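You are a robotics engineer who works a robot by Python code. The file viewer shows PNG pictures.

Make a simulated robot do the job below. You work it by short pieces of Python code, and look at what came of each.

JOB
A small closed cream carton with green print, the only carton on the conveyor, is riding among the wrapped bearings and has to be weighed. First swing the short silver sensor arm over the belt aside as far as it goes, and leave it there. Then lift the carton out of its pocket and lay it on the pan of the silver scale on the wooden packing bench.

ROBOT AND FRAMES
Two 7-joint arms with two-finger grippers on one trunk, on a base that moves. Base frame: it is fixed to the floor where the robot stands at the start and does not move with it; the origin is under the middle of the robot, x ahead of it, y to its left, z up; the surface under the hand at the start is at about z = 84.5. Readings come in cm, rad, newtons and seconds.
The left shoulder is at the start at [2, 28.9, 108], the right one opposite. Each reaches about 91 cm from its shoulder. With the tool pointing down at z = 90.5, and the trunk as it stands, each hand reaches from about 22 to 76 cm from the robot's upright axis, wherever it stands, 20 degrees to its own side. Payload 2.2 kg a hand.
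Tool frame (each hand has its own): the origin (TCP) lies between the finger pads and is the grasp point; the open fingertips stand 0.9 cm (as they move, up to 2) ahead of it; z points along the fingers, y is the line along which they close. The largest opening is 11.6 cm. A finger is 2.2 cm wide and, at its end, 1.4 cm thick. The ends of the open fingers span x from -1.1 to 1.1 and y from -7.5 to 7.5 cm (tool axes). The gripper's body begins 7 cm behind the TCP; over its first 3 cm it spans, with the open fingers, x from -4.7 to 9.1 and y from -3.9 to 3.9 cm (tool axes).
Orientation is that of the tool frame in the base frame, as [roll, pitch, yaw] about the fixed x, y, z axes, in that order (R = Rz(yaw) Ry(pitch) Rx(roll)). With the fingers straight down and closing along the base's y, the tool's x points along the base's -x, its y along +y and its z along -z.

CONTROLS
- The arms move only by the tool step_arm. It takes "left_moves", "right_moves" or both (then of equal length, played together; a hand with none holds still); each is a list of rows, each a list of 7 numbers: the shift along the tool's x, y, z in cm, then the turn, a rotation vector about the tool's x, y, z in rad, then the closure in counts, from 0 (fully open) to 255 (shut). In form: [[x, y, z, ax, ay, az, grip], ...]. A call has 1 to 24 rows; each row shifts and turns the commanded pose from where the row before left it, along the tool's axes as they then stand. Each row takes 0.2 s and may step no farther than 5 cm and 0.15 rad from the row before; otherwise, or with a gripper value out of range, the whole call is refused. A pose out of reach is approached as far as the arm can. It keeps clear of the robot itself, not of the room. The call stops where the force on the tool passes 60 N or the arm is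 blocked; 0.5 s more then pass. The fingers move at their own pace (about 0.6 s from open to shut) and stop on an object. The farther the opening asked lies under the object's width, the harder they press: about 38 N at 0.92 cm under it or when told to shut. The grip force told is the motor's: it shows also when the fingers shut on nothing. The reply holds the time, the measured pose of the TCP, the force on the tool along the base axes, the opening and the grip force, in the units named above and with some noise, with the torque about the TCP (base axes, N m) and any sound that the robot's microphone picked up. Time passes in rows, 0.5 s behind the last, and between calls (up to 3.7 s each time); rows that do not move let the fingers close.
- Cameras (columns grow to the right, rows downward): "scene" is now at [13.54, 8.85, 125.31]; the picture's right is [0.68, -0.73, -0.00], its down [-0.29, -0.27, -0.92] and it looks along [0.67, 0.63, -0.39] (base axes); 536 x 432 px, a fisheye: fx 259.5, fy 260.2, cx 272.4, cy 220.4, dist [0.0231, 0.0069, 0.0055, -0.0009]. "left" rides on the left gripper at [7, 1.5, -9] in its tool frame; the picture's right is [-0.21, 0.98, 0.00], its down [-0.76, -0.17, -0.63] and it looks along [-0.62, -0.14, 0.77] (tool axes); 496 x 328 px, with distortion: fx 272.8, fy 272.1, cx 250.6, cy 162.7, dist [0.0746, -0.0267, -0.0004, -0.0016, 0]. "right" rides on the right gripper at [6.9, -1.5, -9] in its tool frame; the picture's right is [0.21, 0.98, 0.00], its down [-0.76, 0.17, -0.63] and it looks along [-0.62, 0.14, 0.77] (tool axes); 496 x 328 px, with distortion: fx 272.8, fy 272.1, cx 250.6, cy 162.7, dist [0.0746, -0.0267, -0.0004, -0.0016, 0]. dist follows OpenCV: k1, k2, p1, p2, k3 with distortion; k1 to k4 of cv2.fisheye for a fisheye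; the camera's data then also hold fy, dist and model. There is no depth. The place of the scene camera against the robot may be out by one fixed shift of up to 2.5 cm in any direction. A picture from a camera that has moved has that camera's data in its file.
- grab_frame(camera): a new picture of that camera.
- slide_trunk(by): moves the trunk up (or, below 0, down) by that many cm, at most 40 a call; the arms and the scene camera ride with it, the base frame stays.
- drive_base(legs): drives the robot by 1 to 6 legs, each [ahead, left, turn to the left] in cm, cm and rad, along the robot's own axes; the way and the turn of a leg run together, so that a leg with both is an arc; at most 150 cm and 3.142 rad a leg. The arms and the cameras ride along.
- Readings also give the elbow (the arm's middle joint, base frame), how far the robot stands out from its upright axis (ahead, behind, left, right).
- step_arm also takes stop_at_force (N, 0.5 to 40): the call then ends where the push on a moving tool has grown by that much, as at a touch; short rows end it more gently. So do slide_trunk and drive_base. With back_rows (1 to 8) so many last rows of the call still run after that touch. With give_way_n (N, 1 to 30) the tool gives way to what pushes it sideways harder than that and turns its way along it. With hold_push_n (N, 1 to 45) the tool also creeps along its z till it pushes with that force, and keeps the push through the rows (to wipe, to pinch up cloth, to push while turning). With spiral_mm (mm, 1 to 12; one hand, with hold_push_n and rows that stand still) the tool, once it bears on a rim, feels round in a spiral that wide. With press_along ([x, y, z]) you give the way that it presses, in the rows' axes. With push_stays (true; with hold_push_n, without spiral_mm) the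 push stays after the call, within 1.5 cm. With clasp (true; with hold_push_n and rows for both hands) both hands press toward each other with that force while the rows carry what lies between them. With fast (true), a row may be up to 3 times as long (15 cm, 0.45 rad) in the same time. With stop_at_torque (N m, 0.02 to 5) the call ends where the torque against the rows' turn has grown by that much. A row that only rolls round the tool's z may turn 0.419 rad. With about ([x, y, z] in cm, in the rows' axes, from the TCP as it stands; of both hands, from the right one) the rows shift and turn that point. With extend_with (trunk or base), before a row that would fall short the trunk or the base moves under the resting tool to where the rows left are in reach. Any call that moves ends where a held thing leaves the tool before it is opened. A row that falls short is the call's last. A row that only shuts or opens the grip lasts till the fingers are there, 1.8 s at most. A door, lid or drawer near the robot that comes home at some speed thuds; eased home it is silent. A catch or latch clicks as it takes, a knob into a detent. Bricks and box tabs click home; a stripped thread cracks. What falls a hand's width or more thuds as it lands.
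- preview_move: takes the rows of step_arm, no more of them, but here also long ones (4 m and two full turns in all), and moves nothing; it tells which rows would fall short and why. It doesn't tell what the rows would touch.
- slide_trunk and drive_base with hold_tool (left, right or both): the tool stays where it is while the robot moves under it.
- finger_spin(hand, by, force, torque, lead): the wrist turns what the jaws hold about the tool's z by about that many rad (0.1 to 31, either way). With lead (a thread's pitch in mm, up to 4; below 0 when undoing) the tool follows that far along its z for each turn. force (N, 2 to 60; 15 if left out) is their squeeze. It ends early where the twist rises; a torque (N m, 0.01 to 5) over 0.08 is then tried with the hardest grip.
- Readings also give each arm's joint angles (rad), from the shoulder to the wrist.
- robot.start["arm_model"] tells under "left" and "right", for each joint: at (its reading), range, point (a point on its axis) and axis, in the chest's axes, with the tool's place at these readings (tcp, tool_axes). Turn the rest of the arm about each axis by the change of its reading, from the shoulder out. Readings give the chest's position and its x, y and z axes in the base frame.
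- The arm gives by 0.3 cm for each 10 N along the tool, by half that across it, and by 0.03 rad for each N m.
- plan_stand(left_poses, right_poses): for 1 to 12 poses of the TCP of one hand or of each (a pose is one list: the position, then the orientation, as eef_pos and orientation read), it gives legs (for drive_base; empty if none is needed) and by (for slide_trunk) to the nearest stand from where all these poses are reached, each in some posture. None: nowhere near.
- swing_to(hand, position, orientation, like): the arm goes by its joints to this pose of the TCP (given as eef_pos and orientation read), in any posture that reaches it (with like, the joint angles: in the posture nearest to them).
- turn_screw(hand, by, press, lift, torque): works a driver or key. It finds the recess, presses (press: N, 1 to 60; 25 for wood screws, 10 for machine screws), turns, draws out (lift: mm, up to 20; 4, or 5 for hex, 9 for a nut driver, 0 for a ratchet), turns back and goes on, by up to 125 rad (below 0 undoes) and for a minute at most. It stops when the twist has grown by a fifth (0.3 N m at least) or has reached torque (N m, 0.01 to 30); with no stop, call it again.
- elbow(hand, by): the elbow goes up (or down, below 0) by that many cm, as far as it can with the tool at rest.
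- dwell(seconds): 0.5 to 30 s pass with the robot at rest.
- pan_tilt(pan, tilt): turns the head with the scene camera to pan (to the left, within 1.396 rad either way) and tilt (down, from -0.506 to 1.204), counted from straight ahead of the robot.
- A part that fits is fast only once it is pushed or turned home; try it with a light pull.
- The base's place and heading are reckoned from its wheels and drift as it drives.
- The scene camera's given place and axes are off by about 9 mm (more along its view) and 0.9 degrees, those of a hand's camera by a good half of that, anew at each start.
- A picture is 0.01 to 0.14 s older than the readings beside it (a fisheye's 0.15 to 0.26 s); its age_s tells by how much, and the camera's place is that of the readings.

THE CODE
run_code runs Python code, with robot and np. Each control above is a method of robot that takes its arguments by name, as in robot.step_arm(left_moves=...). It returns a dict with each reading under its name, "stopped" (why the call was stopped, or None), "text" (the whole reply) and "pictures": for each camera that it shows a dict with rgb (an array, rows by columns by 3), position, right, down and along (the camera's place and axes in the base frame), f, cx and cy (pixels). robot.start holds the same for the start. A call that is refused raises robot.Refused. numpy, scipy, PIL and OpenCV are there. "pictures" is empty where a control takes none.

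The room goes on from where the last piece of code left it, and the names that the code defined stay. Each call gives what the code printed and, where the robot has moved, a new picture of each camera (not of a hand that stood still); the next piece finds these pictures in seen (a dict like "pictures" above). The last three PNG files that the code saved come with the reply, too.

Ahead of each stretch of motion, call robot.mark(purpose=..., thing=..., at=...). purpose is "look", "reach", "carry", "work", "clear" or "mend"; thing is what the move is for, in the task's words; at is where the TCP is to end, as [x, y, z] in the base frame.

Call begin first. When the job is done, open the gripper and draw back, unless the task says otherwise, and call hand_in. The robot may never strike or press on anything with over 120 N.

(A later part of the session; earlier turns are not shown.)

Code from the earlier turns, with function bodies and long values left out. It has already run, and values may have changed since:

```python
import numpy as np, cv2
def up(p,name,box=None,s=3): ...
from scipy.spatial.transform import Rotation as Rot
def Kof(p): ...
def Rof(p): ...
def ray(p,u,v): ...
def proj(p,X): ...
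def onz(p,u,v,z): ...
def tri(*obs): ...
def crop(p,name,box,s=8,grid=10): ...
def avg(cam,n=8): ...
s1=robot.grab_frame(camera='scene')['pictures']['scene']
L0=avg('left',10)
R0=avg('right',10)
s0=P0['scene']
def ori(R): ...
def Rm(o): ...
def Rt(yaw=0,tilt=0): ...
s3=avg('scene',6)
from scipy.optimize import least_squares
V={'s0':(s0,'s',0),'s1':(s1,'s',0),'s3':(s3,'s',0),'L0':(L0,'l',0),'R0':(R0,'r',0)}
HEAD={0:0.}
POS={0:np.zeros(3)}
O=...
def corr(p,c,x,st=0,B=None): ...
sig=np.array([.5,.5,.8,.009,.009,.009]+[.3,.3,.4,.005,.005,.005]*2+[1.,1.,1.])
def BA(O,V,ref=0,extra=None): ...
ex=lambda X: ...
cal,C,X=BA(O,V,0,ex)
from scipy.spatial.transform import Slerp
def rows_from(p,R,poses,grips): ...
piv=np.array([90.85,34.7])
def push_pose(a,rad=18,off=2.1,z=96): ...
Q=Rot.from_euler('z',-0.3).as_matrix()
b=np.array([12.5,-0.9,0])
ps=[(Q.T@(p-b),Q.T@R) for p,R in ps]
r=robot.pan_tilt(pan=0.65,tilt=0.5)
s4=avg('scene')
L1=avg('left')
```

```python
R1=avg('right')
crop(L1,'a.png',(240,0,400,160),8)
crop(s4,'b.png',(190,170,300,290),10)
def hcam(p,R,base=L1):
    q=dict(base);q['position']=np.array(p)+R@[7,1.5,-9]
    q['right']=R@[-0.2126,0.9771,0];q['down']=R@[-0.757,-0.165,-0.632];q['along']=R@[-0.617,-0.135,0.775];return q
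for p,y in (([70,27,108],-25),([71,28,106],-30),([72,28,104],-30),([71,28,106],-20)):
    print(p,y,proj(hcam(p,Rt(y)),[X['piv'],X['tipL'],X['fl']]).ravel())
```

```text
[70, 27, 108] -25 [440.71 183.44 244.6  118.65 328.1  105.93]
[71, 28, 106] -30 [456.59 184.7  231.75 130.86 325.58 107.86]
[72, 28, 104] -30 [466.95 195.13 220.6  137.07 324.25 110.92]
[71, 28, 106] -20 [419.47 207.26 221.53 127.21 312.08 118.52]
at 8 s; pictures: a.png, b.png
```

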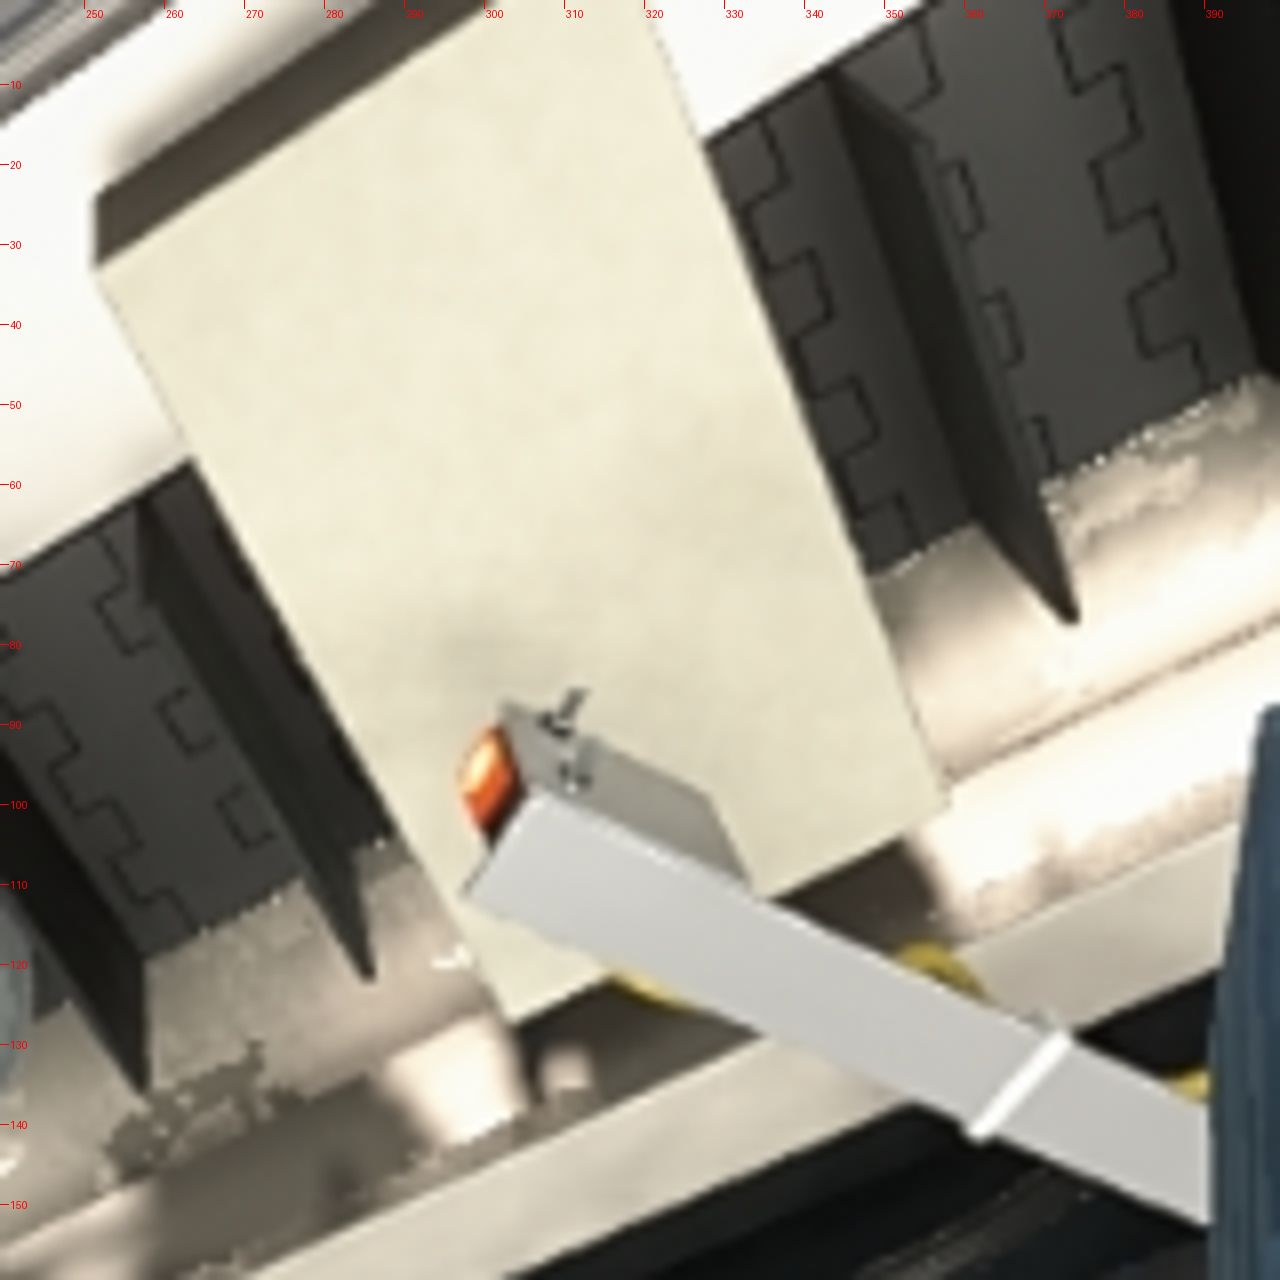

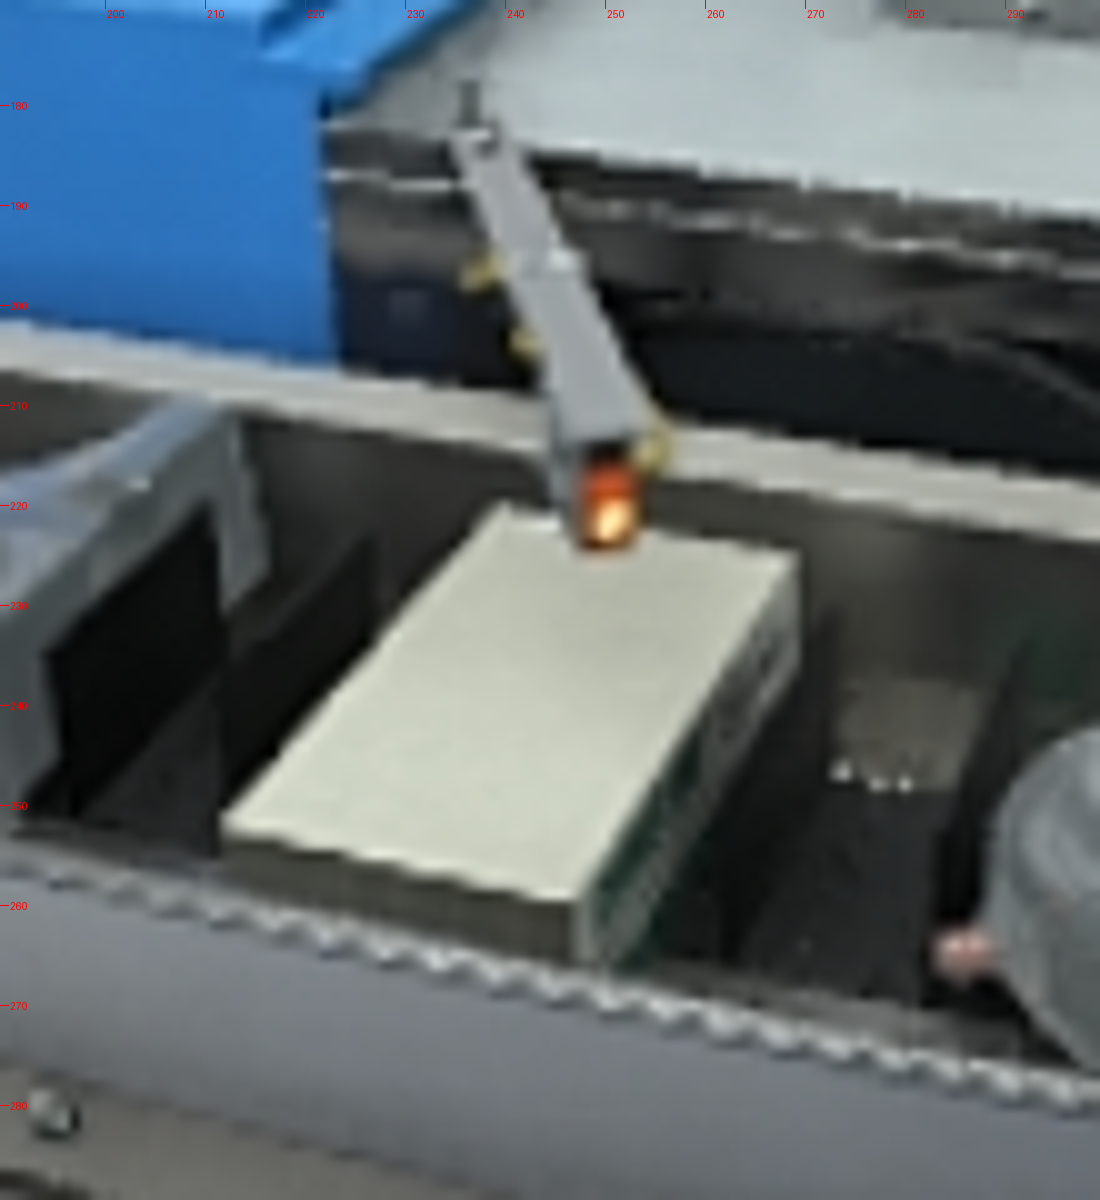

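```python
CMD=[np.array(r['left_eef_pos']),Rm(r['left_orientation'])]
def ease(n):
    t=np.arange(1,n+1)/n; return .5*t+.5*(3*t*t-2*t**3)
def line(p1,R1_,n=None,via=None,step=3.2,rs=0.10,start=None):
    p0,R0_=start or CMD; p1=np.array(p1,float)
    ang=np.linalg.norm(Rot.from_matrix(R0_.T@R1_).as_rotvec())
    Ln=np.linalg.norm(p1-p0) if via is None else 2*max(np.linalg.norm(via-p0),np.linalg.norm(p1-via))*.85
    n=n or max(2,int(np.ceil(max(Ln/step,ang/rs))))
    sl=Slerp([0,1],Rot.from_matrix([R0_,R1_]));out=[]
    for t in np.clip(ease(n),0,1):
        p=p0+(p1-p0)*t if via is None else (1-t)**2*p0+2*t*(1-t)*np.array(via)+t*t*p1
        out.append((p,sl(t).as_matrix()))
    return out
def show(r):
    print('\n'.join(l for l in r['text'].split('\n') if not l.startswith(('right_','chest axes','head','trunk'))))
def go(poses,grip,**kw):
    global r
    g=grip if hasattr(grip,'__len__') else [grip]*len(poses)
    r=robot.step_arm(left_moves=rows_from(CMD[0],CMD[1],poses,g),**kw)
    if r['stopped']: CMD[:]=[np.array(r['left_eef_pos']),Rm(r['left_orientation'])]
    else: CMD[:]=[np.array(poses[-1][0],float),poses[-1][1]]
    print('stopped:',r['stopped'],'cmd',CMD[0],ori(CMD[1]).round(3).tolist());show(r);return r
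robot.mark(purpose='reach',thing='short silver sensor arm',at=[float(a) for a in push_pose(215,17.5,3.5)[0]])
ps=line([71.5,26.8,107],Rt(-28))
go(ps,np.linspace(60,255,len(ps)))
L2=avg('left');s5=avg('scene');up(L2,'a.png',None,3);crop(L2,'b.png',(396,120,496,220),10)
```

```text
stopped: None cmd [ 71.5  26.8 107. ] [3.142, 0.0, 2.653]
t: 9.7
left_eef_pos: [71.47, 26.93, 106.84]
left_orientation: [3.139, 0.003, 2.652]
left_ft_force: [-0.8, -0.4, -0.2]
left_moment: [0.02, -0.04, 0.02]
left_opening: 0.0
left_gripper_force: 28.9
left_joint angles: [2.766, 0.093, -0.316, 1.665, 0.035, -1.087, -0.532]
left_elbow: [39.68, 25.59, 140.58]
left joints allow a turn about the tool's z of: [3.142, -2.443]
robot x, y, heading: [12.34, -0.92, -0.298]
stands out: [53.1, 31.4, 48.8, 35.0]
chest position: [13.11, -0.87, 107.82]
at 10 s; pictures: scene, left, a.png, b.png
```

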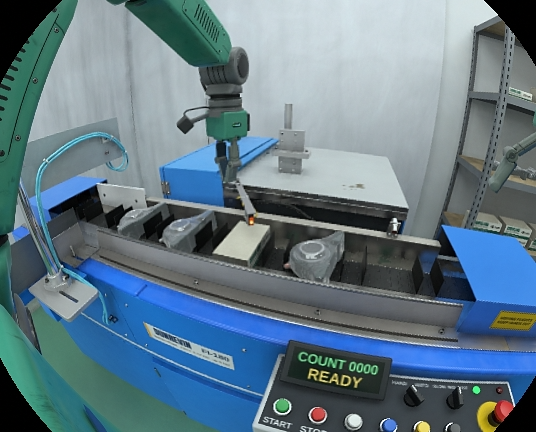

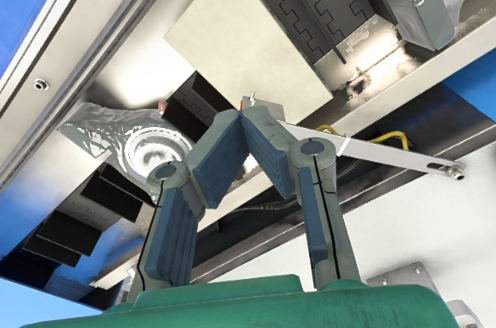

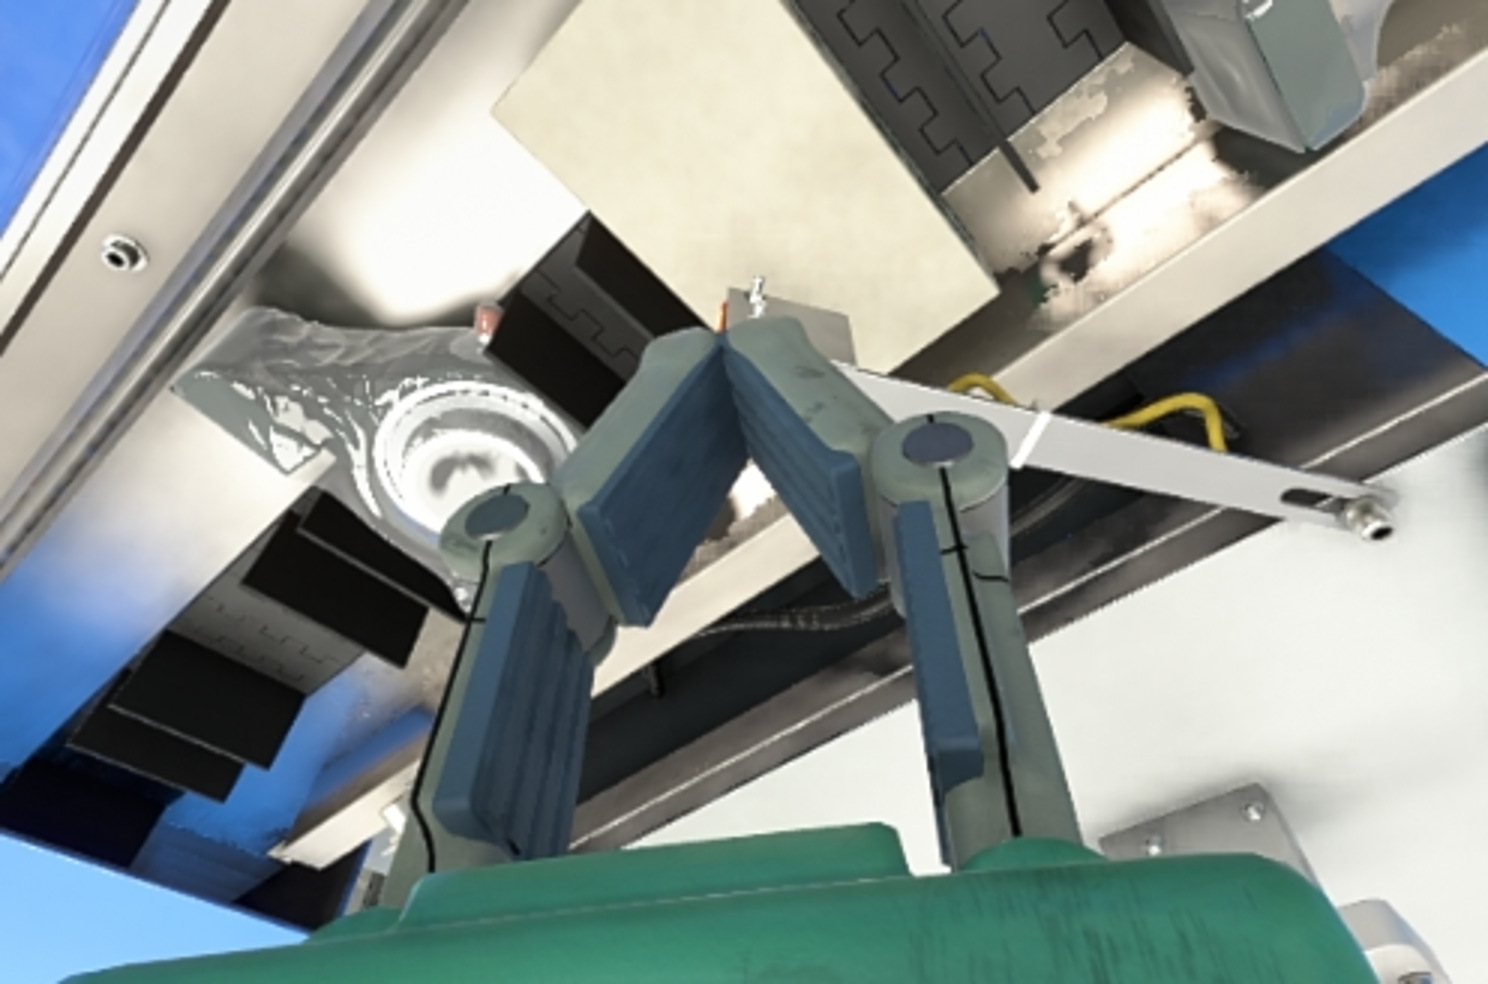

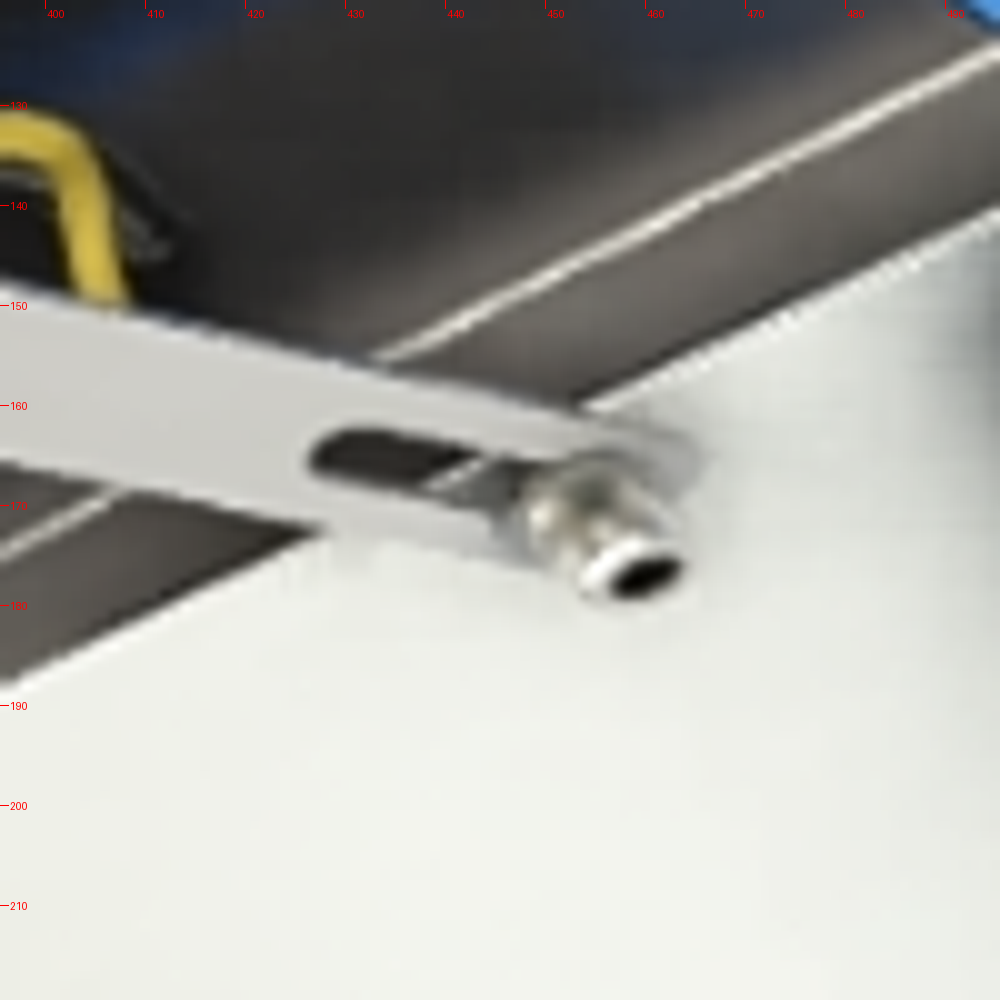

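```python
HEAD[1]=-0.298;POS[1]=np.array([12.34,-.91,0])
V.update({'L1':(L1,'l',1),'L2':(L2,'l',1),'s4':(s4,'s',1),'R1':(R1,'r',1)})
add={'nl':dict(s4=(211.3,251.8)),'nr':dict(s4=(247.3,259.5),L1=(251.2,33.2),L2=(163.6,36.6)),
'fl':dict(s4=(239.3,219.8),L1=(358.3,100),L2=(332.7,97)),'fr':dict(s4=(269.3,224.8),L1=(303.3,127.6)),
'tipL':dict(L1=(305.7,98),s4=(246.5,213.7)),'tipR':dict(L1=(297.5,111.2),s4=(255,211.7)),'tie':dict(L1=(367,135.2),s4=(244,195.3),L2=(343.5,146.3)),
'piv':dict(L2=(453.8,170.3),s4=(236.8,181.5)),'sc1':dict(s4=(195,280.7)),'sc2':dict(L1=(128.8,50),L2=(40.5,84.3),s4=(317,311),R1=(451,39.5)),'sc3':dict(L1=(18.7,128.2),s4=(441,330),R1=(265.5,65)),
'brg':dict(L1=(210.5,129.3),s4=(312,246.5),R1=(467.5,139.5)),'wc':dict(L1=(160.3,261),s4=(407.3,208),R1=(316,248)),'start':dict(s4=(281.3,404.3)),'sc4':dict(s4=(243.3,349.3))}
for k in add:O[k].update(add[k])
O.pop('lip',None)
O['flL']=dict(L1=(373.8,77.3),L2=(345,62.7),L0=(263.7,217.7),s4=(226.7,223.3))
O['flR']=dict(L1=(285.6,121.8),L0=(203.3,227),s4=(272.7,229.7))
O['flRn']=dict(L1=(257.2,74),L0=(187.7,199.7),R0=(365.5,195),L2=(191.7,87.3))
O['flRb']=dict(L1=(257.2,61.5),R0=(357,178),L2=(195.5,70.3))
O['brk']=dict(L1=(302,87.5),L0=(213.7,221.7),L2=(242.5,95.3))
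O['brk2']=dict(L1=(328,98.5),L0=(229.7,230.5),L2=(282.7,105))
cal,C,X=BA(O,V,1,ex)
for uv in ((397,187.5),(495,140.5),(300,238)): print('deck edge',onz(C['L2'],*uv,X['wc'][2]))
print('nr bottom',[onz(C['L1'],251.3,24,z) for z in (84,84.5,85,85.5)])
```

```text
[ 0.74  0.63 -0.14  0.01  0.01 -0.    0.16  0.42  0.08  0.    0.   -0.   -0.28 -0.05  0.02  0.   -0.    0.01 -0.6   0.18 -1.5   0.14  0.26  0.  ]
nl [66.44 29.38 89.33] {'s1': 0.6, 's0': 0.6, 'L0': 0.1, 's3': 0.3, 's4': 0.4}
nr [66.78 20.98 89.3 ] {'s1': 0.7, 's0': 0.6, 'L0': 0.6, 's3': 0.6, 's4': 0.6, 'L1': 0.4, 'L2': 0.4}
fl [81.79 29.85 89.35] {'s1': 0.4, 's0': 0.1, 'L0': 0.1, 's3': 0.7, 's4': 0.7, 'L1': 0.3, 'L2': 0.4}
fr [82.17 21.47 89.35] {'s1': 0.3, 's0': 0.2, 'R0': 0.3, 's3': 0.1, 's4': 0.7, 'L1': 0.3}
tipL [74.21 23.93 96.11] {'s1': 0.3, 's0': 0.8, 'L0': 1.0, 's3': 0.4, 'L1': 0.4, 's4': 0.9}
tipR [75.35 22.43 96.12] {'s1': 0.2, 's0': 0.8, 'L0': 0.8, 's3': 0.1, 'L1': 0.3, 's4': 0.7}
tie [82.69 28.63 96.18] {'s1': 0.2, 's0': 0.8, 'L0': 0.4, 's3': 0.5, 'L1': 0.2, 's4': 0.8, 'L2': 0.1}
piv [91.11 34.92 96.72] {'s1': 0.7, 's0': 0.3, 's3': 0.7, 'L2': 0.0, 's4': 0.9}
sc1 [60.47 30.59 85.13] {'s1': 0.6, 's0': 0.6, 'L0': 0.9, 'R0': 0.4, 's3': 0.4, 's4': 1.0}
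sc2 [61.36  4.54 85.15] {'s1': 0.2, 's3': 0.5, 'R0': 0.7, 'L1': 0.2, 'L2': 0.2, 's4': 0.6, 'R1': 0.1}
sc3 [ 62.2  -20.34  85.16] {'s1': 0.2, 's3': 0.5, 'R0': 0.4, 'L1': 0.4, 's4': 1.0, 'R1': 0.3}
sc4 [52.7  16.19 78.6 ] {'s1': 0.1, 's3': 0.4, 'R0': 0.5, 'L0': 0.3, 's0': 0.7, 's4': 0.6}
brg [75.13  9.19 89.85] {'s1': 0.1, 's0': 0.4, 'L0': 0.5, 'R0': 0.8, 's3': 0.2, 'L1': 0.9, 's4': 1.3, 'R1': 1.7}
start [42.83  5.36 82.7 ] {'s1': 0.6, 's3': 0.1, 'L0': 1.0, 's0': 0.7, 's4': 1.0}
dl [53.35  7.85 85.79] {'s1': 1.6, 's3': 1.3, 'R0': 0.8, 'L0': 0.7}
dr [54.26 -9.77 85.61] {'s1': 0.8, 's3': 0.9, 'R0': 1.3}
lab [52.81 19.17 74.27] {'s1': 0.7, 's3': 0.4, 'L0': 0.4, 'R0': 0.8}
wc [ 92.39 -13.18  95.88] {'s1': 0.5, 'R0': 0.4, 'L1': 0.4, 's4': 1.3, 'R1': 1.0}
flL [79.42 32.45 89.42] {'L1': 0.3, 'L2': 0.2, 'L0': 0.4, 's4': 0.8}
flR [79.67 19.67 89.68] {'L1': 0.7, 'L0': 0.7, 's4': 0.7}
flRn [71.53 19.3  89.26] {'L1': 0.7, 'L0': 0.2, 'R0': 0.5, 'L2': 0.7}
flRb [71.39 19.2  84.76] {'L1': 1.1, 'R0': 0.2, 'L2': 0.4}
brk [74.32 23.92 93.01] {'L1': 0.5, 'L0': 0.3, 'L2': 0.5}
brk2 [77.34 26.17 93.11] {'L1': 0.6, 'L0': 0.3, 'L2': 0.3}
deck edge [91.05 30.17 95.88]
deck edge [90.78 38.7  95.88]
deck edge [91.96 17.89 95.88]
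nr bottom [array([66.91, 20.9 , 84.  ]), array([66.81, 20.95, 84.5 ]), array([66.72, 21.  , 85.  ]), array([66.62, 21.06, 85.5 ])]
at 10 s; pictures: none, as the robot has not moved
```

```python
piv=np.array([91.7,35.1])
p,R=push_pose(215,18,3.4,95.7)
robot.mark(purpose='reach',thing='short silver sensor arm',at=p.tolist())
go(line(p,R,via=np.array([p[0]-.5,p[1]+.3,102])),255)
L3=avg('left',3);up(L3,'a.png',None,2)
if not r['stopped']:
    ps=[push_pose(a,18,2.1,95.7) for a in np.arange(215,276,3.)]
    robot.mark(purpose='work',thing='short silver sensor arm',at=push_pose(268,18,2.1,95.7)[0].tolist())
    go(ps,255,stop_at_force=7)
    L4=avg('left');s6=avg('scene');up(L4,'b.png',None,3);crop(s6,'c.png',(180,120,340,280),7)
```

```text
stopped: None cmd [75.01 27.56 95.7 ] [3.142, 0.0, 2.182]
t: 11.2
left_eef_pos: [74.92, 27.39, 95.75]
left_orientation: [-3.14, 0.004, 2.179]
left_ft_force: [0.2, 0.5, 0.3]
left_moment: [-0.02, 0.03, -0.02]
left_opening: 0.0
left_gripper_force: 28.7
left_joint angles: [2.573, 0.257, -0.197, 1.651, -0.131, -0.88, -0.887]
left_elbow: [46.59, 29.4, 135.82]
left joints allow a turn about the tool's z of: [2.793, -4.538]
robot x, y, heading: [12.34, -0.91, -0.298]
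stands out: [56.4, 31.4, 53.5, 35.0]
chest position: [13.18, -0.91, 107.92]
stopped: stopped in row 17 (left hand): the force on the tool changed by as much as was asked; the commanded pose now lies on the row's line, as far along as the tool got cmd [86.23 17.73 95.78] [-3.139, -0.004, 2.964]
t: 18.3
left_eef_pos: [86.23, 17.73, 95.78]
left_orientation: [-3.139, -0.004, 2.964]
left_ft_force: [-1.6, 2.8, 0.9]
left_moment: [-0.02, 0.03, 0.01]
left_opening: 0.0
left_gripper_force: 29.4
left_joint angles: [2.206, 0.063, -0.236, 1.042, 0.168, -1.176, -0.133]
left_elbow: [53.56, 19.98, 126.75]
left joints allow a turn about the tool's z of: [3.316, -3.491]
robot x, y, heading: [12.34, -0.92, -0.298]
stands out: [69.6, 31.4, 44.4, 35.0]
chest position: [13.16, -0.94, 107.92]
stopped in row 17 (left hand): the force on the tool changed by as much as was asked; the commanded pose now lies on the row's line, as far along as the tool got
at 18 s; pictures: scene, left, a.png, b.png, c.png
```

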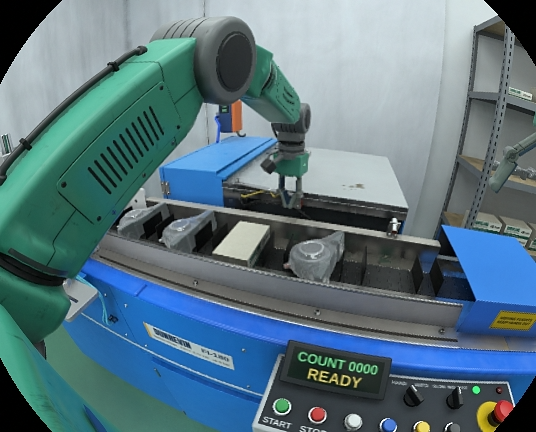

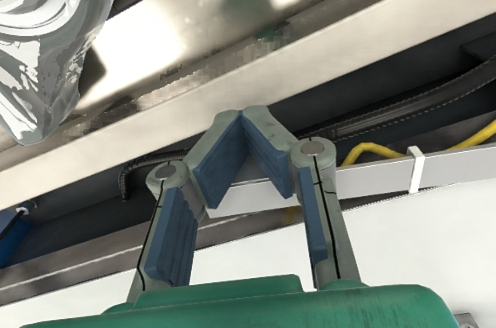

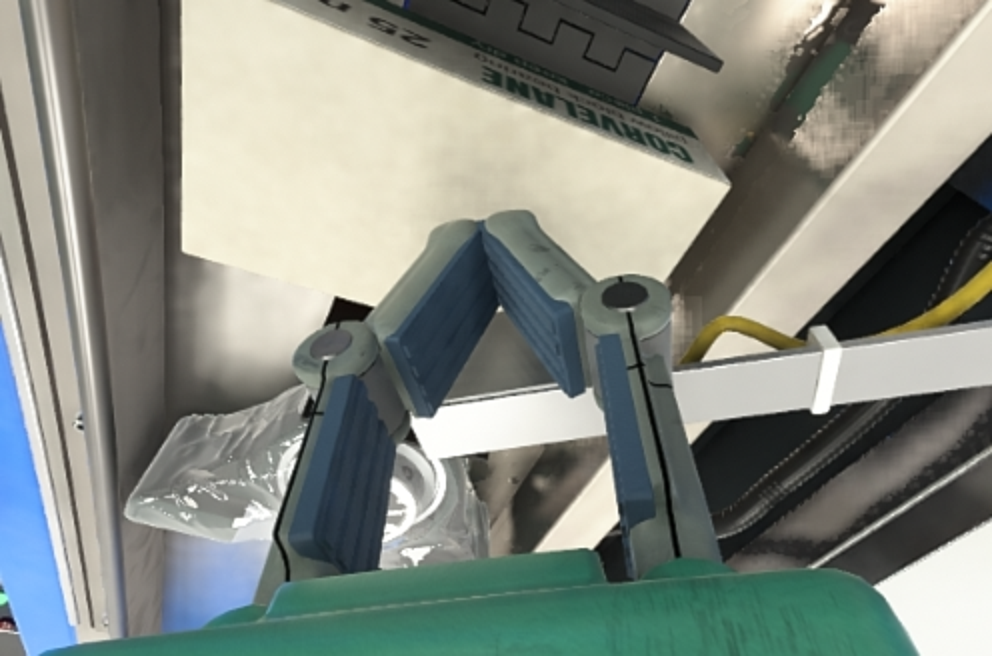

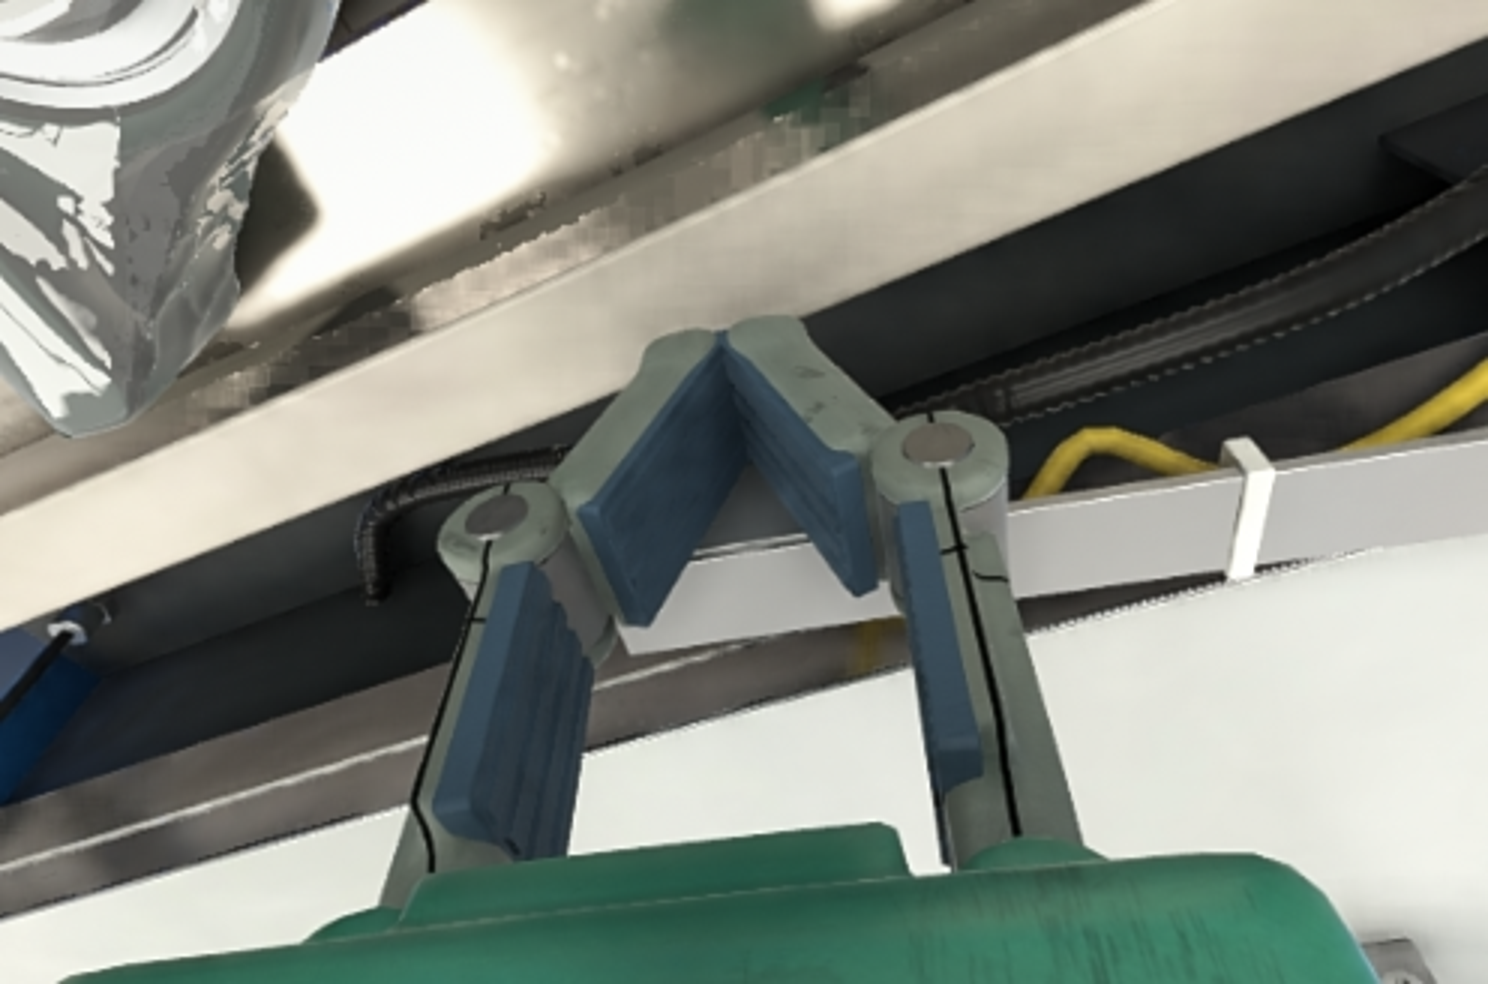

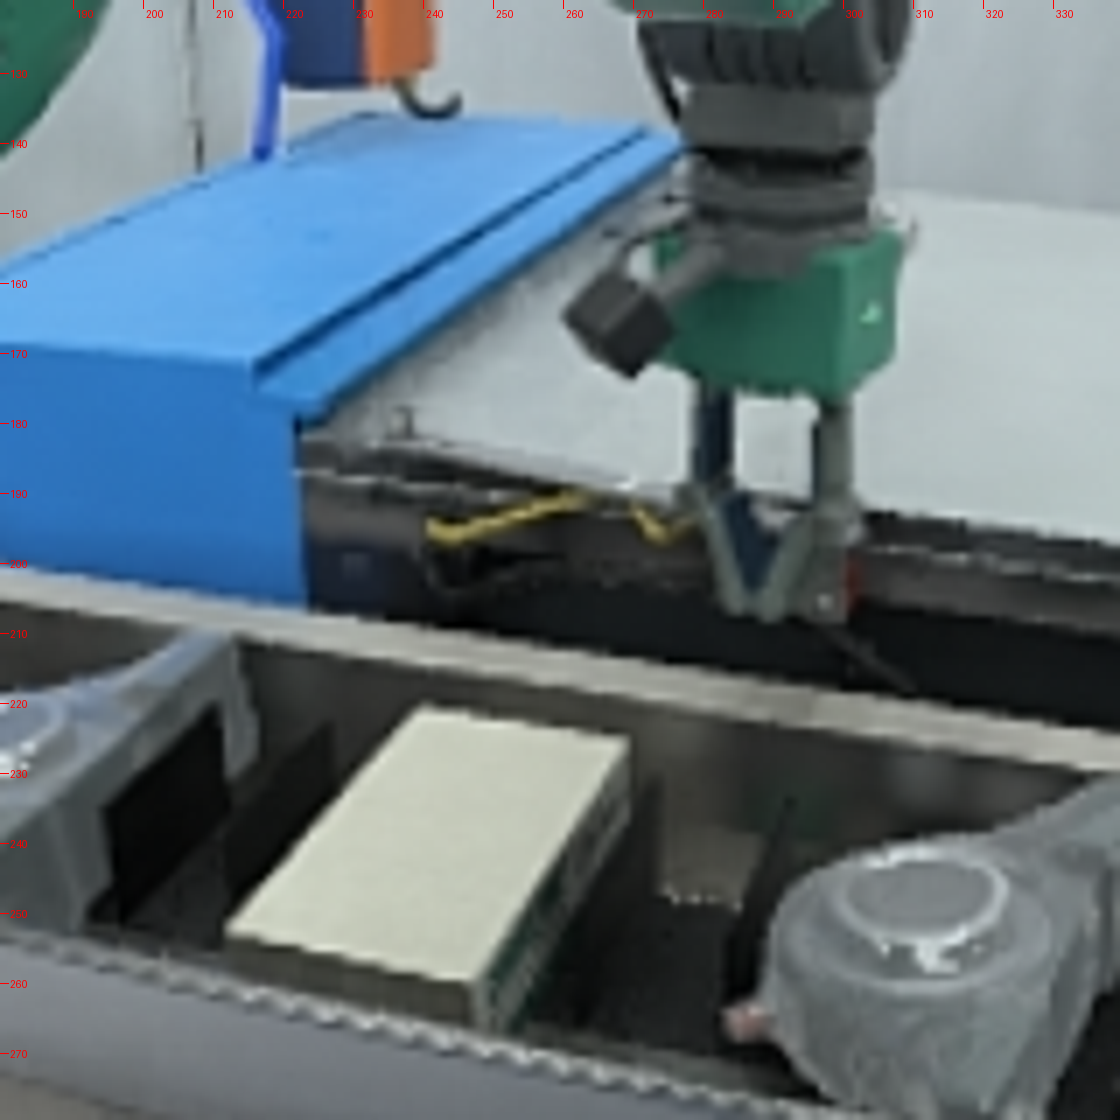

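```python
def cl(p): return corr(p,'l',cal,1)
def armang(p,uv=(417,174)):
    q=onz(cl(p),*uv,96.2); return q,np.degrees(np.arctan2(q[1]-piv[1],q[0]-piv[0]))%360
print(armang(L3,(413.5,189.5)),armang(L4))
n=-CMD[1][:,0].copy();n[2]=0
robot.mark(purpose='work',thing='short silver sensor arm',at=(CMD[0]+n*.3).tolist())
go([(CMD[0]+n*.2*i,CMD[1]) for i in range(1,11)],255,stop_at_force=12)
L5=avg('left');up(L5,'b.png',None,3);print(armang(L5))
```

```text
(array([82.46, 28.56, 96.2 ]), np.float64(215.29489542254416)) (array([89.65, 24.19, 96.2 ]), np.float64(259.3497085333705))
stopped: stopped in row 4 (left hand): the force on the tool changed by as much as was asked; the commanded pose now lies on the row's line, as far along as the tool got cmd [86.27 17.72 95.78] [-3.138, -0.006, 2.962]
t: 19.6
left_eef_pos: [86.27, 17.72, 95.78]
left_orientation: [-3.138, -0.006, 2.962]
left_ft_force: [-5.3, 3.1, 3.3]
left_moment: [-0.02, -0.01, -0.08]
left_opening: 0.0
left_gripper_force: 29.3
left_joint angles: [2.201, 0.065, -0.234, 1.033, 0.166, -1.182, -0.134]
left_elbow: [53.57, 19.98, 126.79]
left joints allow a turn about the tool's z of: [3.316, -3.491]
robot x, y, heading: [12.33, -0.91, -0.298]
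stands out: [69.6, 31.4, 44.4, 35.0]
chest position: [12.92, -0.94, 107.85]
stopped in row 4 (left hand): the force on the tool changed by as much as was asked; the commanded pose now lies on the row's line, as far along as the tool got
(array([89.81, 24.2 , 96.2 ]), np.float64(260.14261444456747))
at 20 s; pictures: scene, b.png
```

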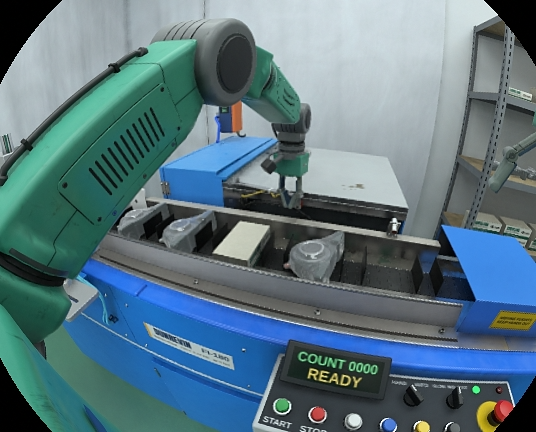

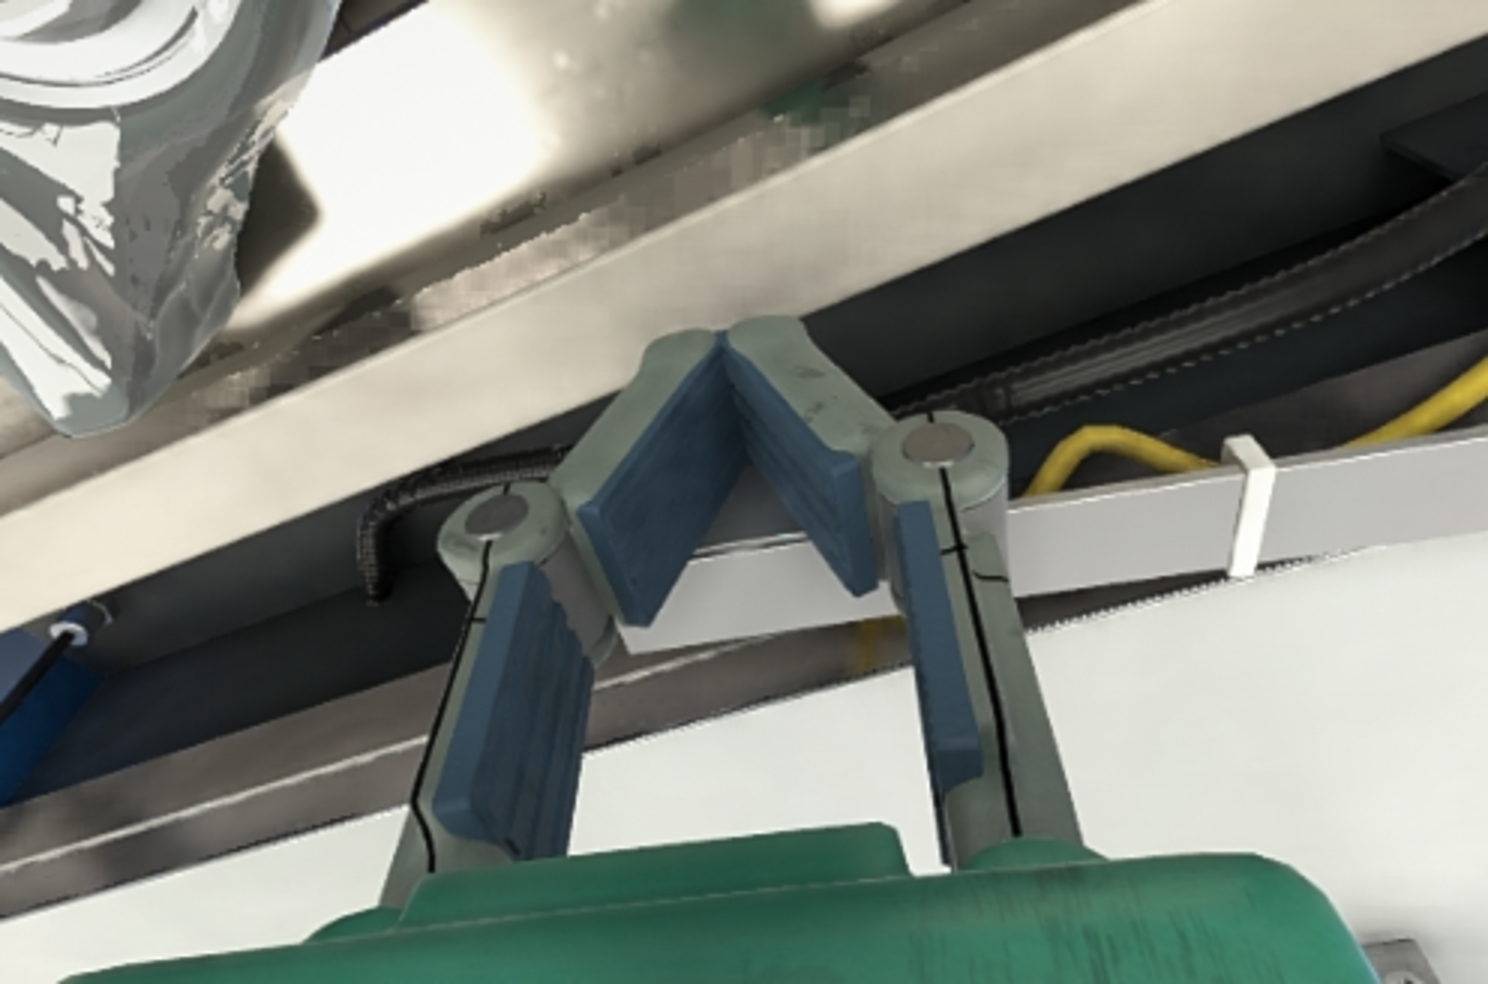

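```python
robot.mark(purpose='reach',thing='cream carton',at=[74,25.5,88])
ps=line([73.6,25.6,95],Rt(1.8),via=np.array([78,19.8,98.5]),n=7)
go(ps,[255,220,150,90,44,44,44])
L6=avg('left',12);s7=avg('scene',12);up(L6,'a.png',None,3);crop(s7,'b.png',(180,150,320,290),8)
```

```text
stopped: None cmd [73.6 25.6 95. ] [-3.142, 0.0, -3.11]
t: 22.2
left_eef_pos: [73.58, 25.53, 94.98]
left_orientation: [3.138, 0.006, -3.105]
left_ft_force: [0.4, 0.2, -0.1]
left_moment: [-0.01, 0.01, 0.0]
left_opening: 9.42
left_gripper_force: 0.1
left_joint angles: [2.538, 0.058, -0.33, 1.717, 0.182, -0.831, -0.091]
left_elbow: [45.75, 22.13, 136.23]
left joints allow a turn about the tool's z of: [3.84, -2.618]
robot x, y, heading: [12.34, -0.91, -0.298]
stands out: [56.0, 31.4, 49.4, 35.0]
chest position: [13.17, -0.92, 107.76]
at 22 s; pictures: scene, left, a.png, b.png
```

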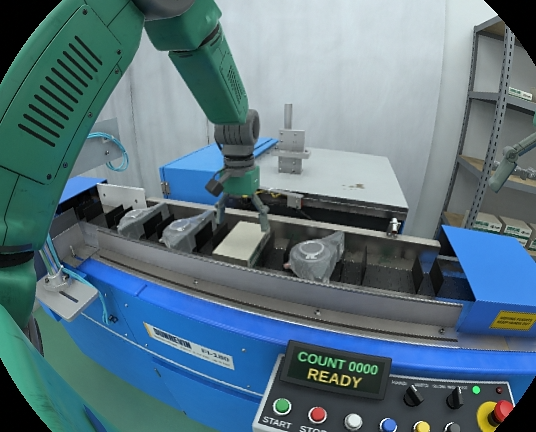

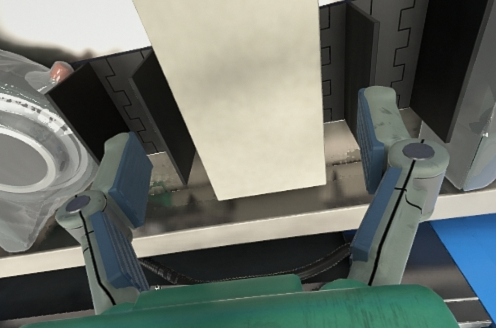

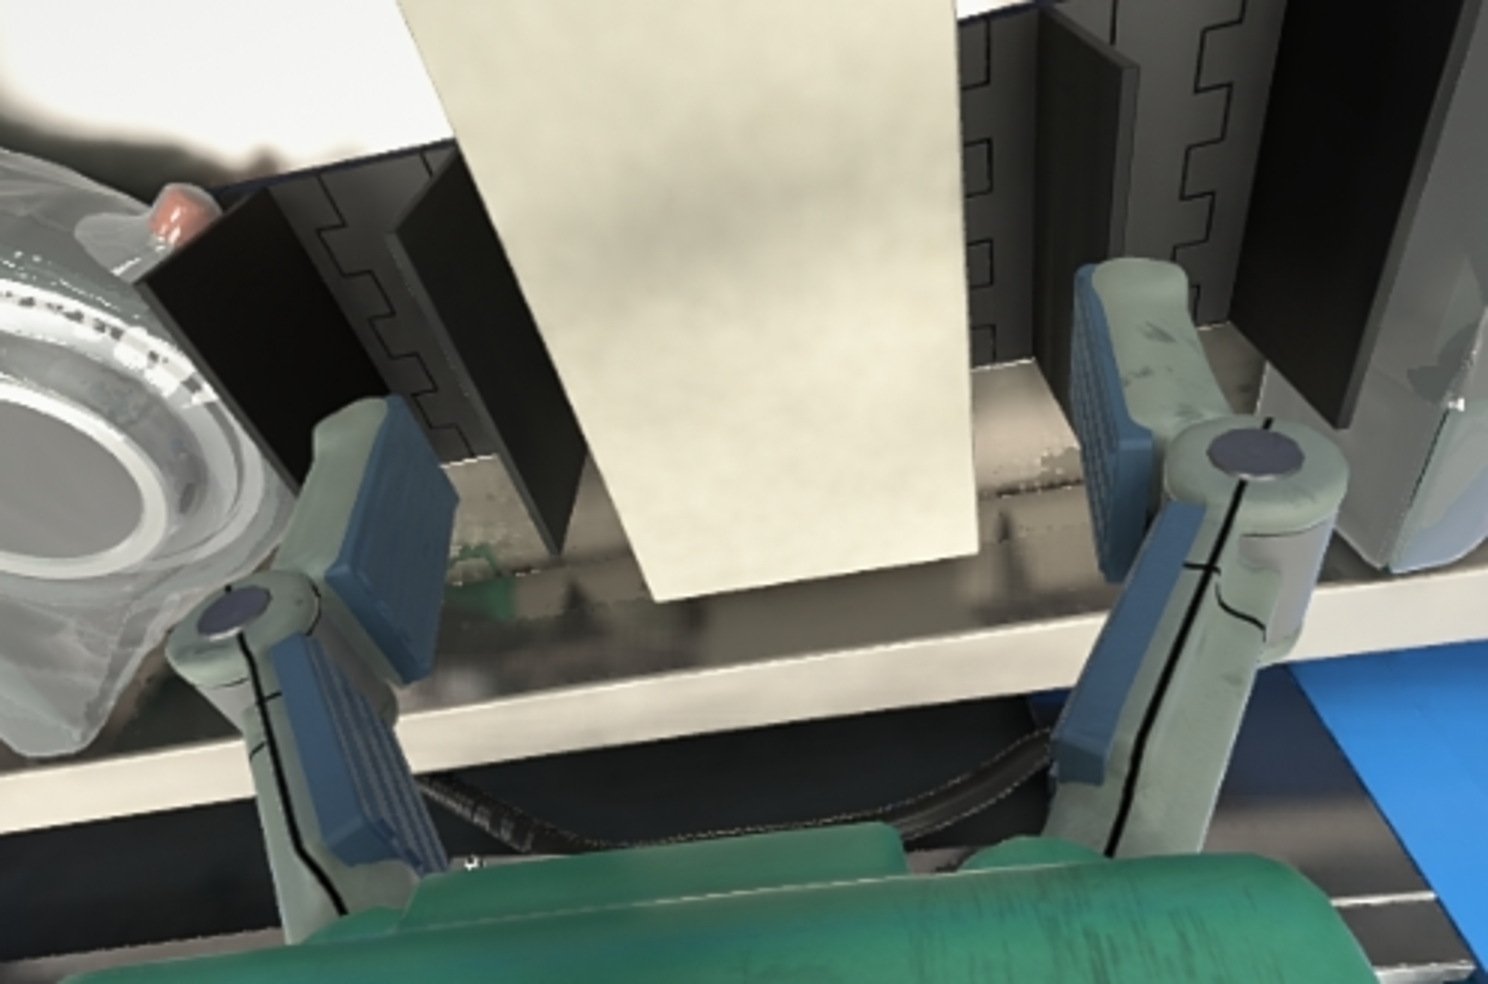

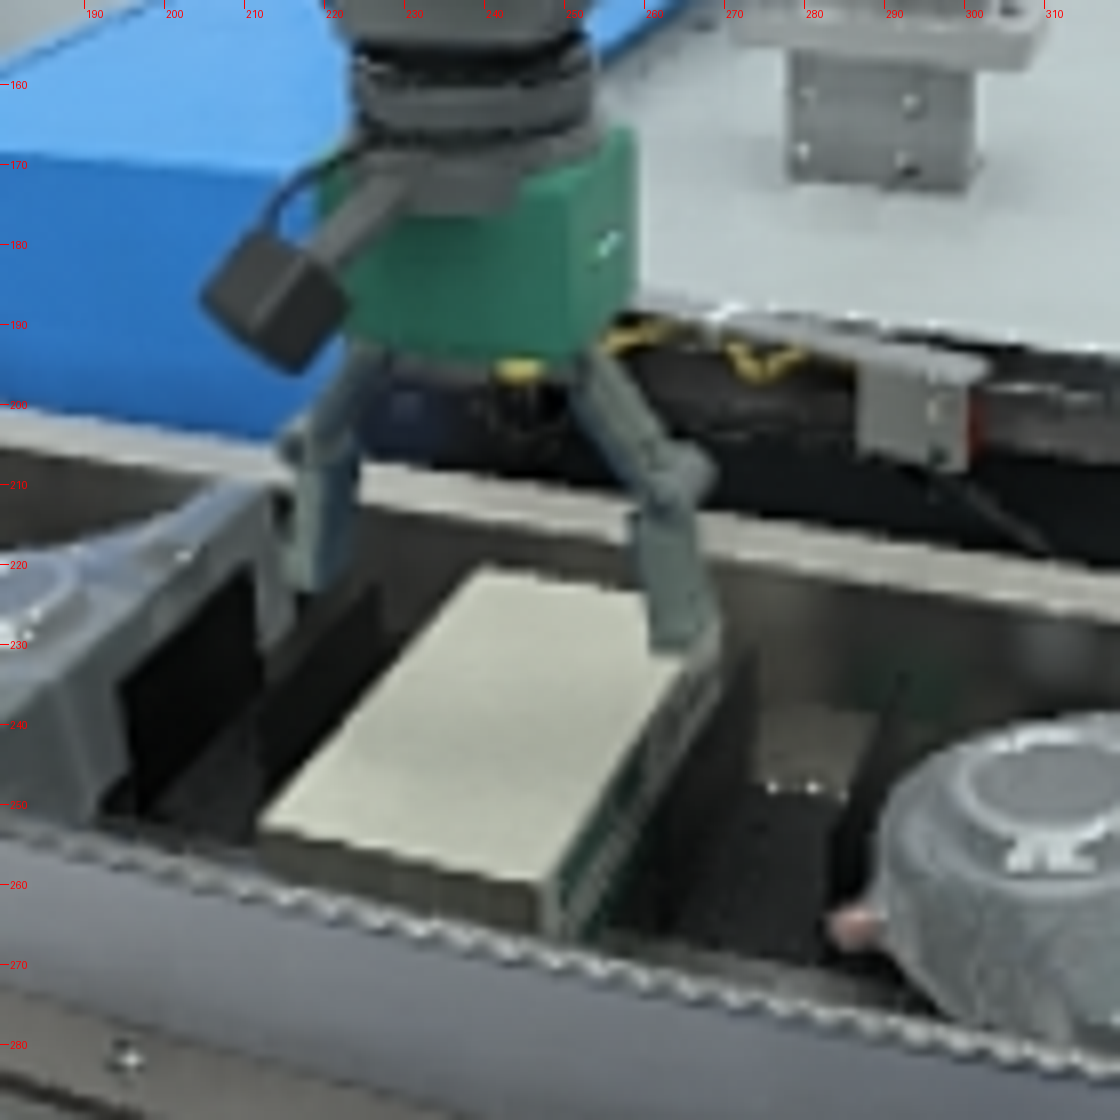

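```python
r6=r
crop(L6,'a.png',(50,40,240,240),7)
crop(L6,'b.png',(300,0,460,200),7)
crop(L3,'c.png',(250,0,400,110),8)
```

```text
at 22 s; pictures: a.png, b.png, c.png
```

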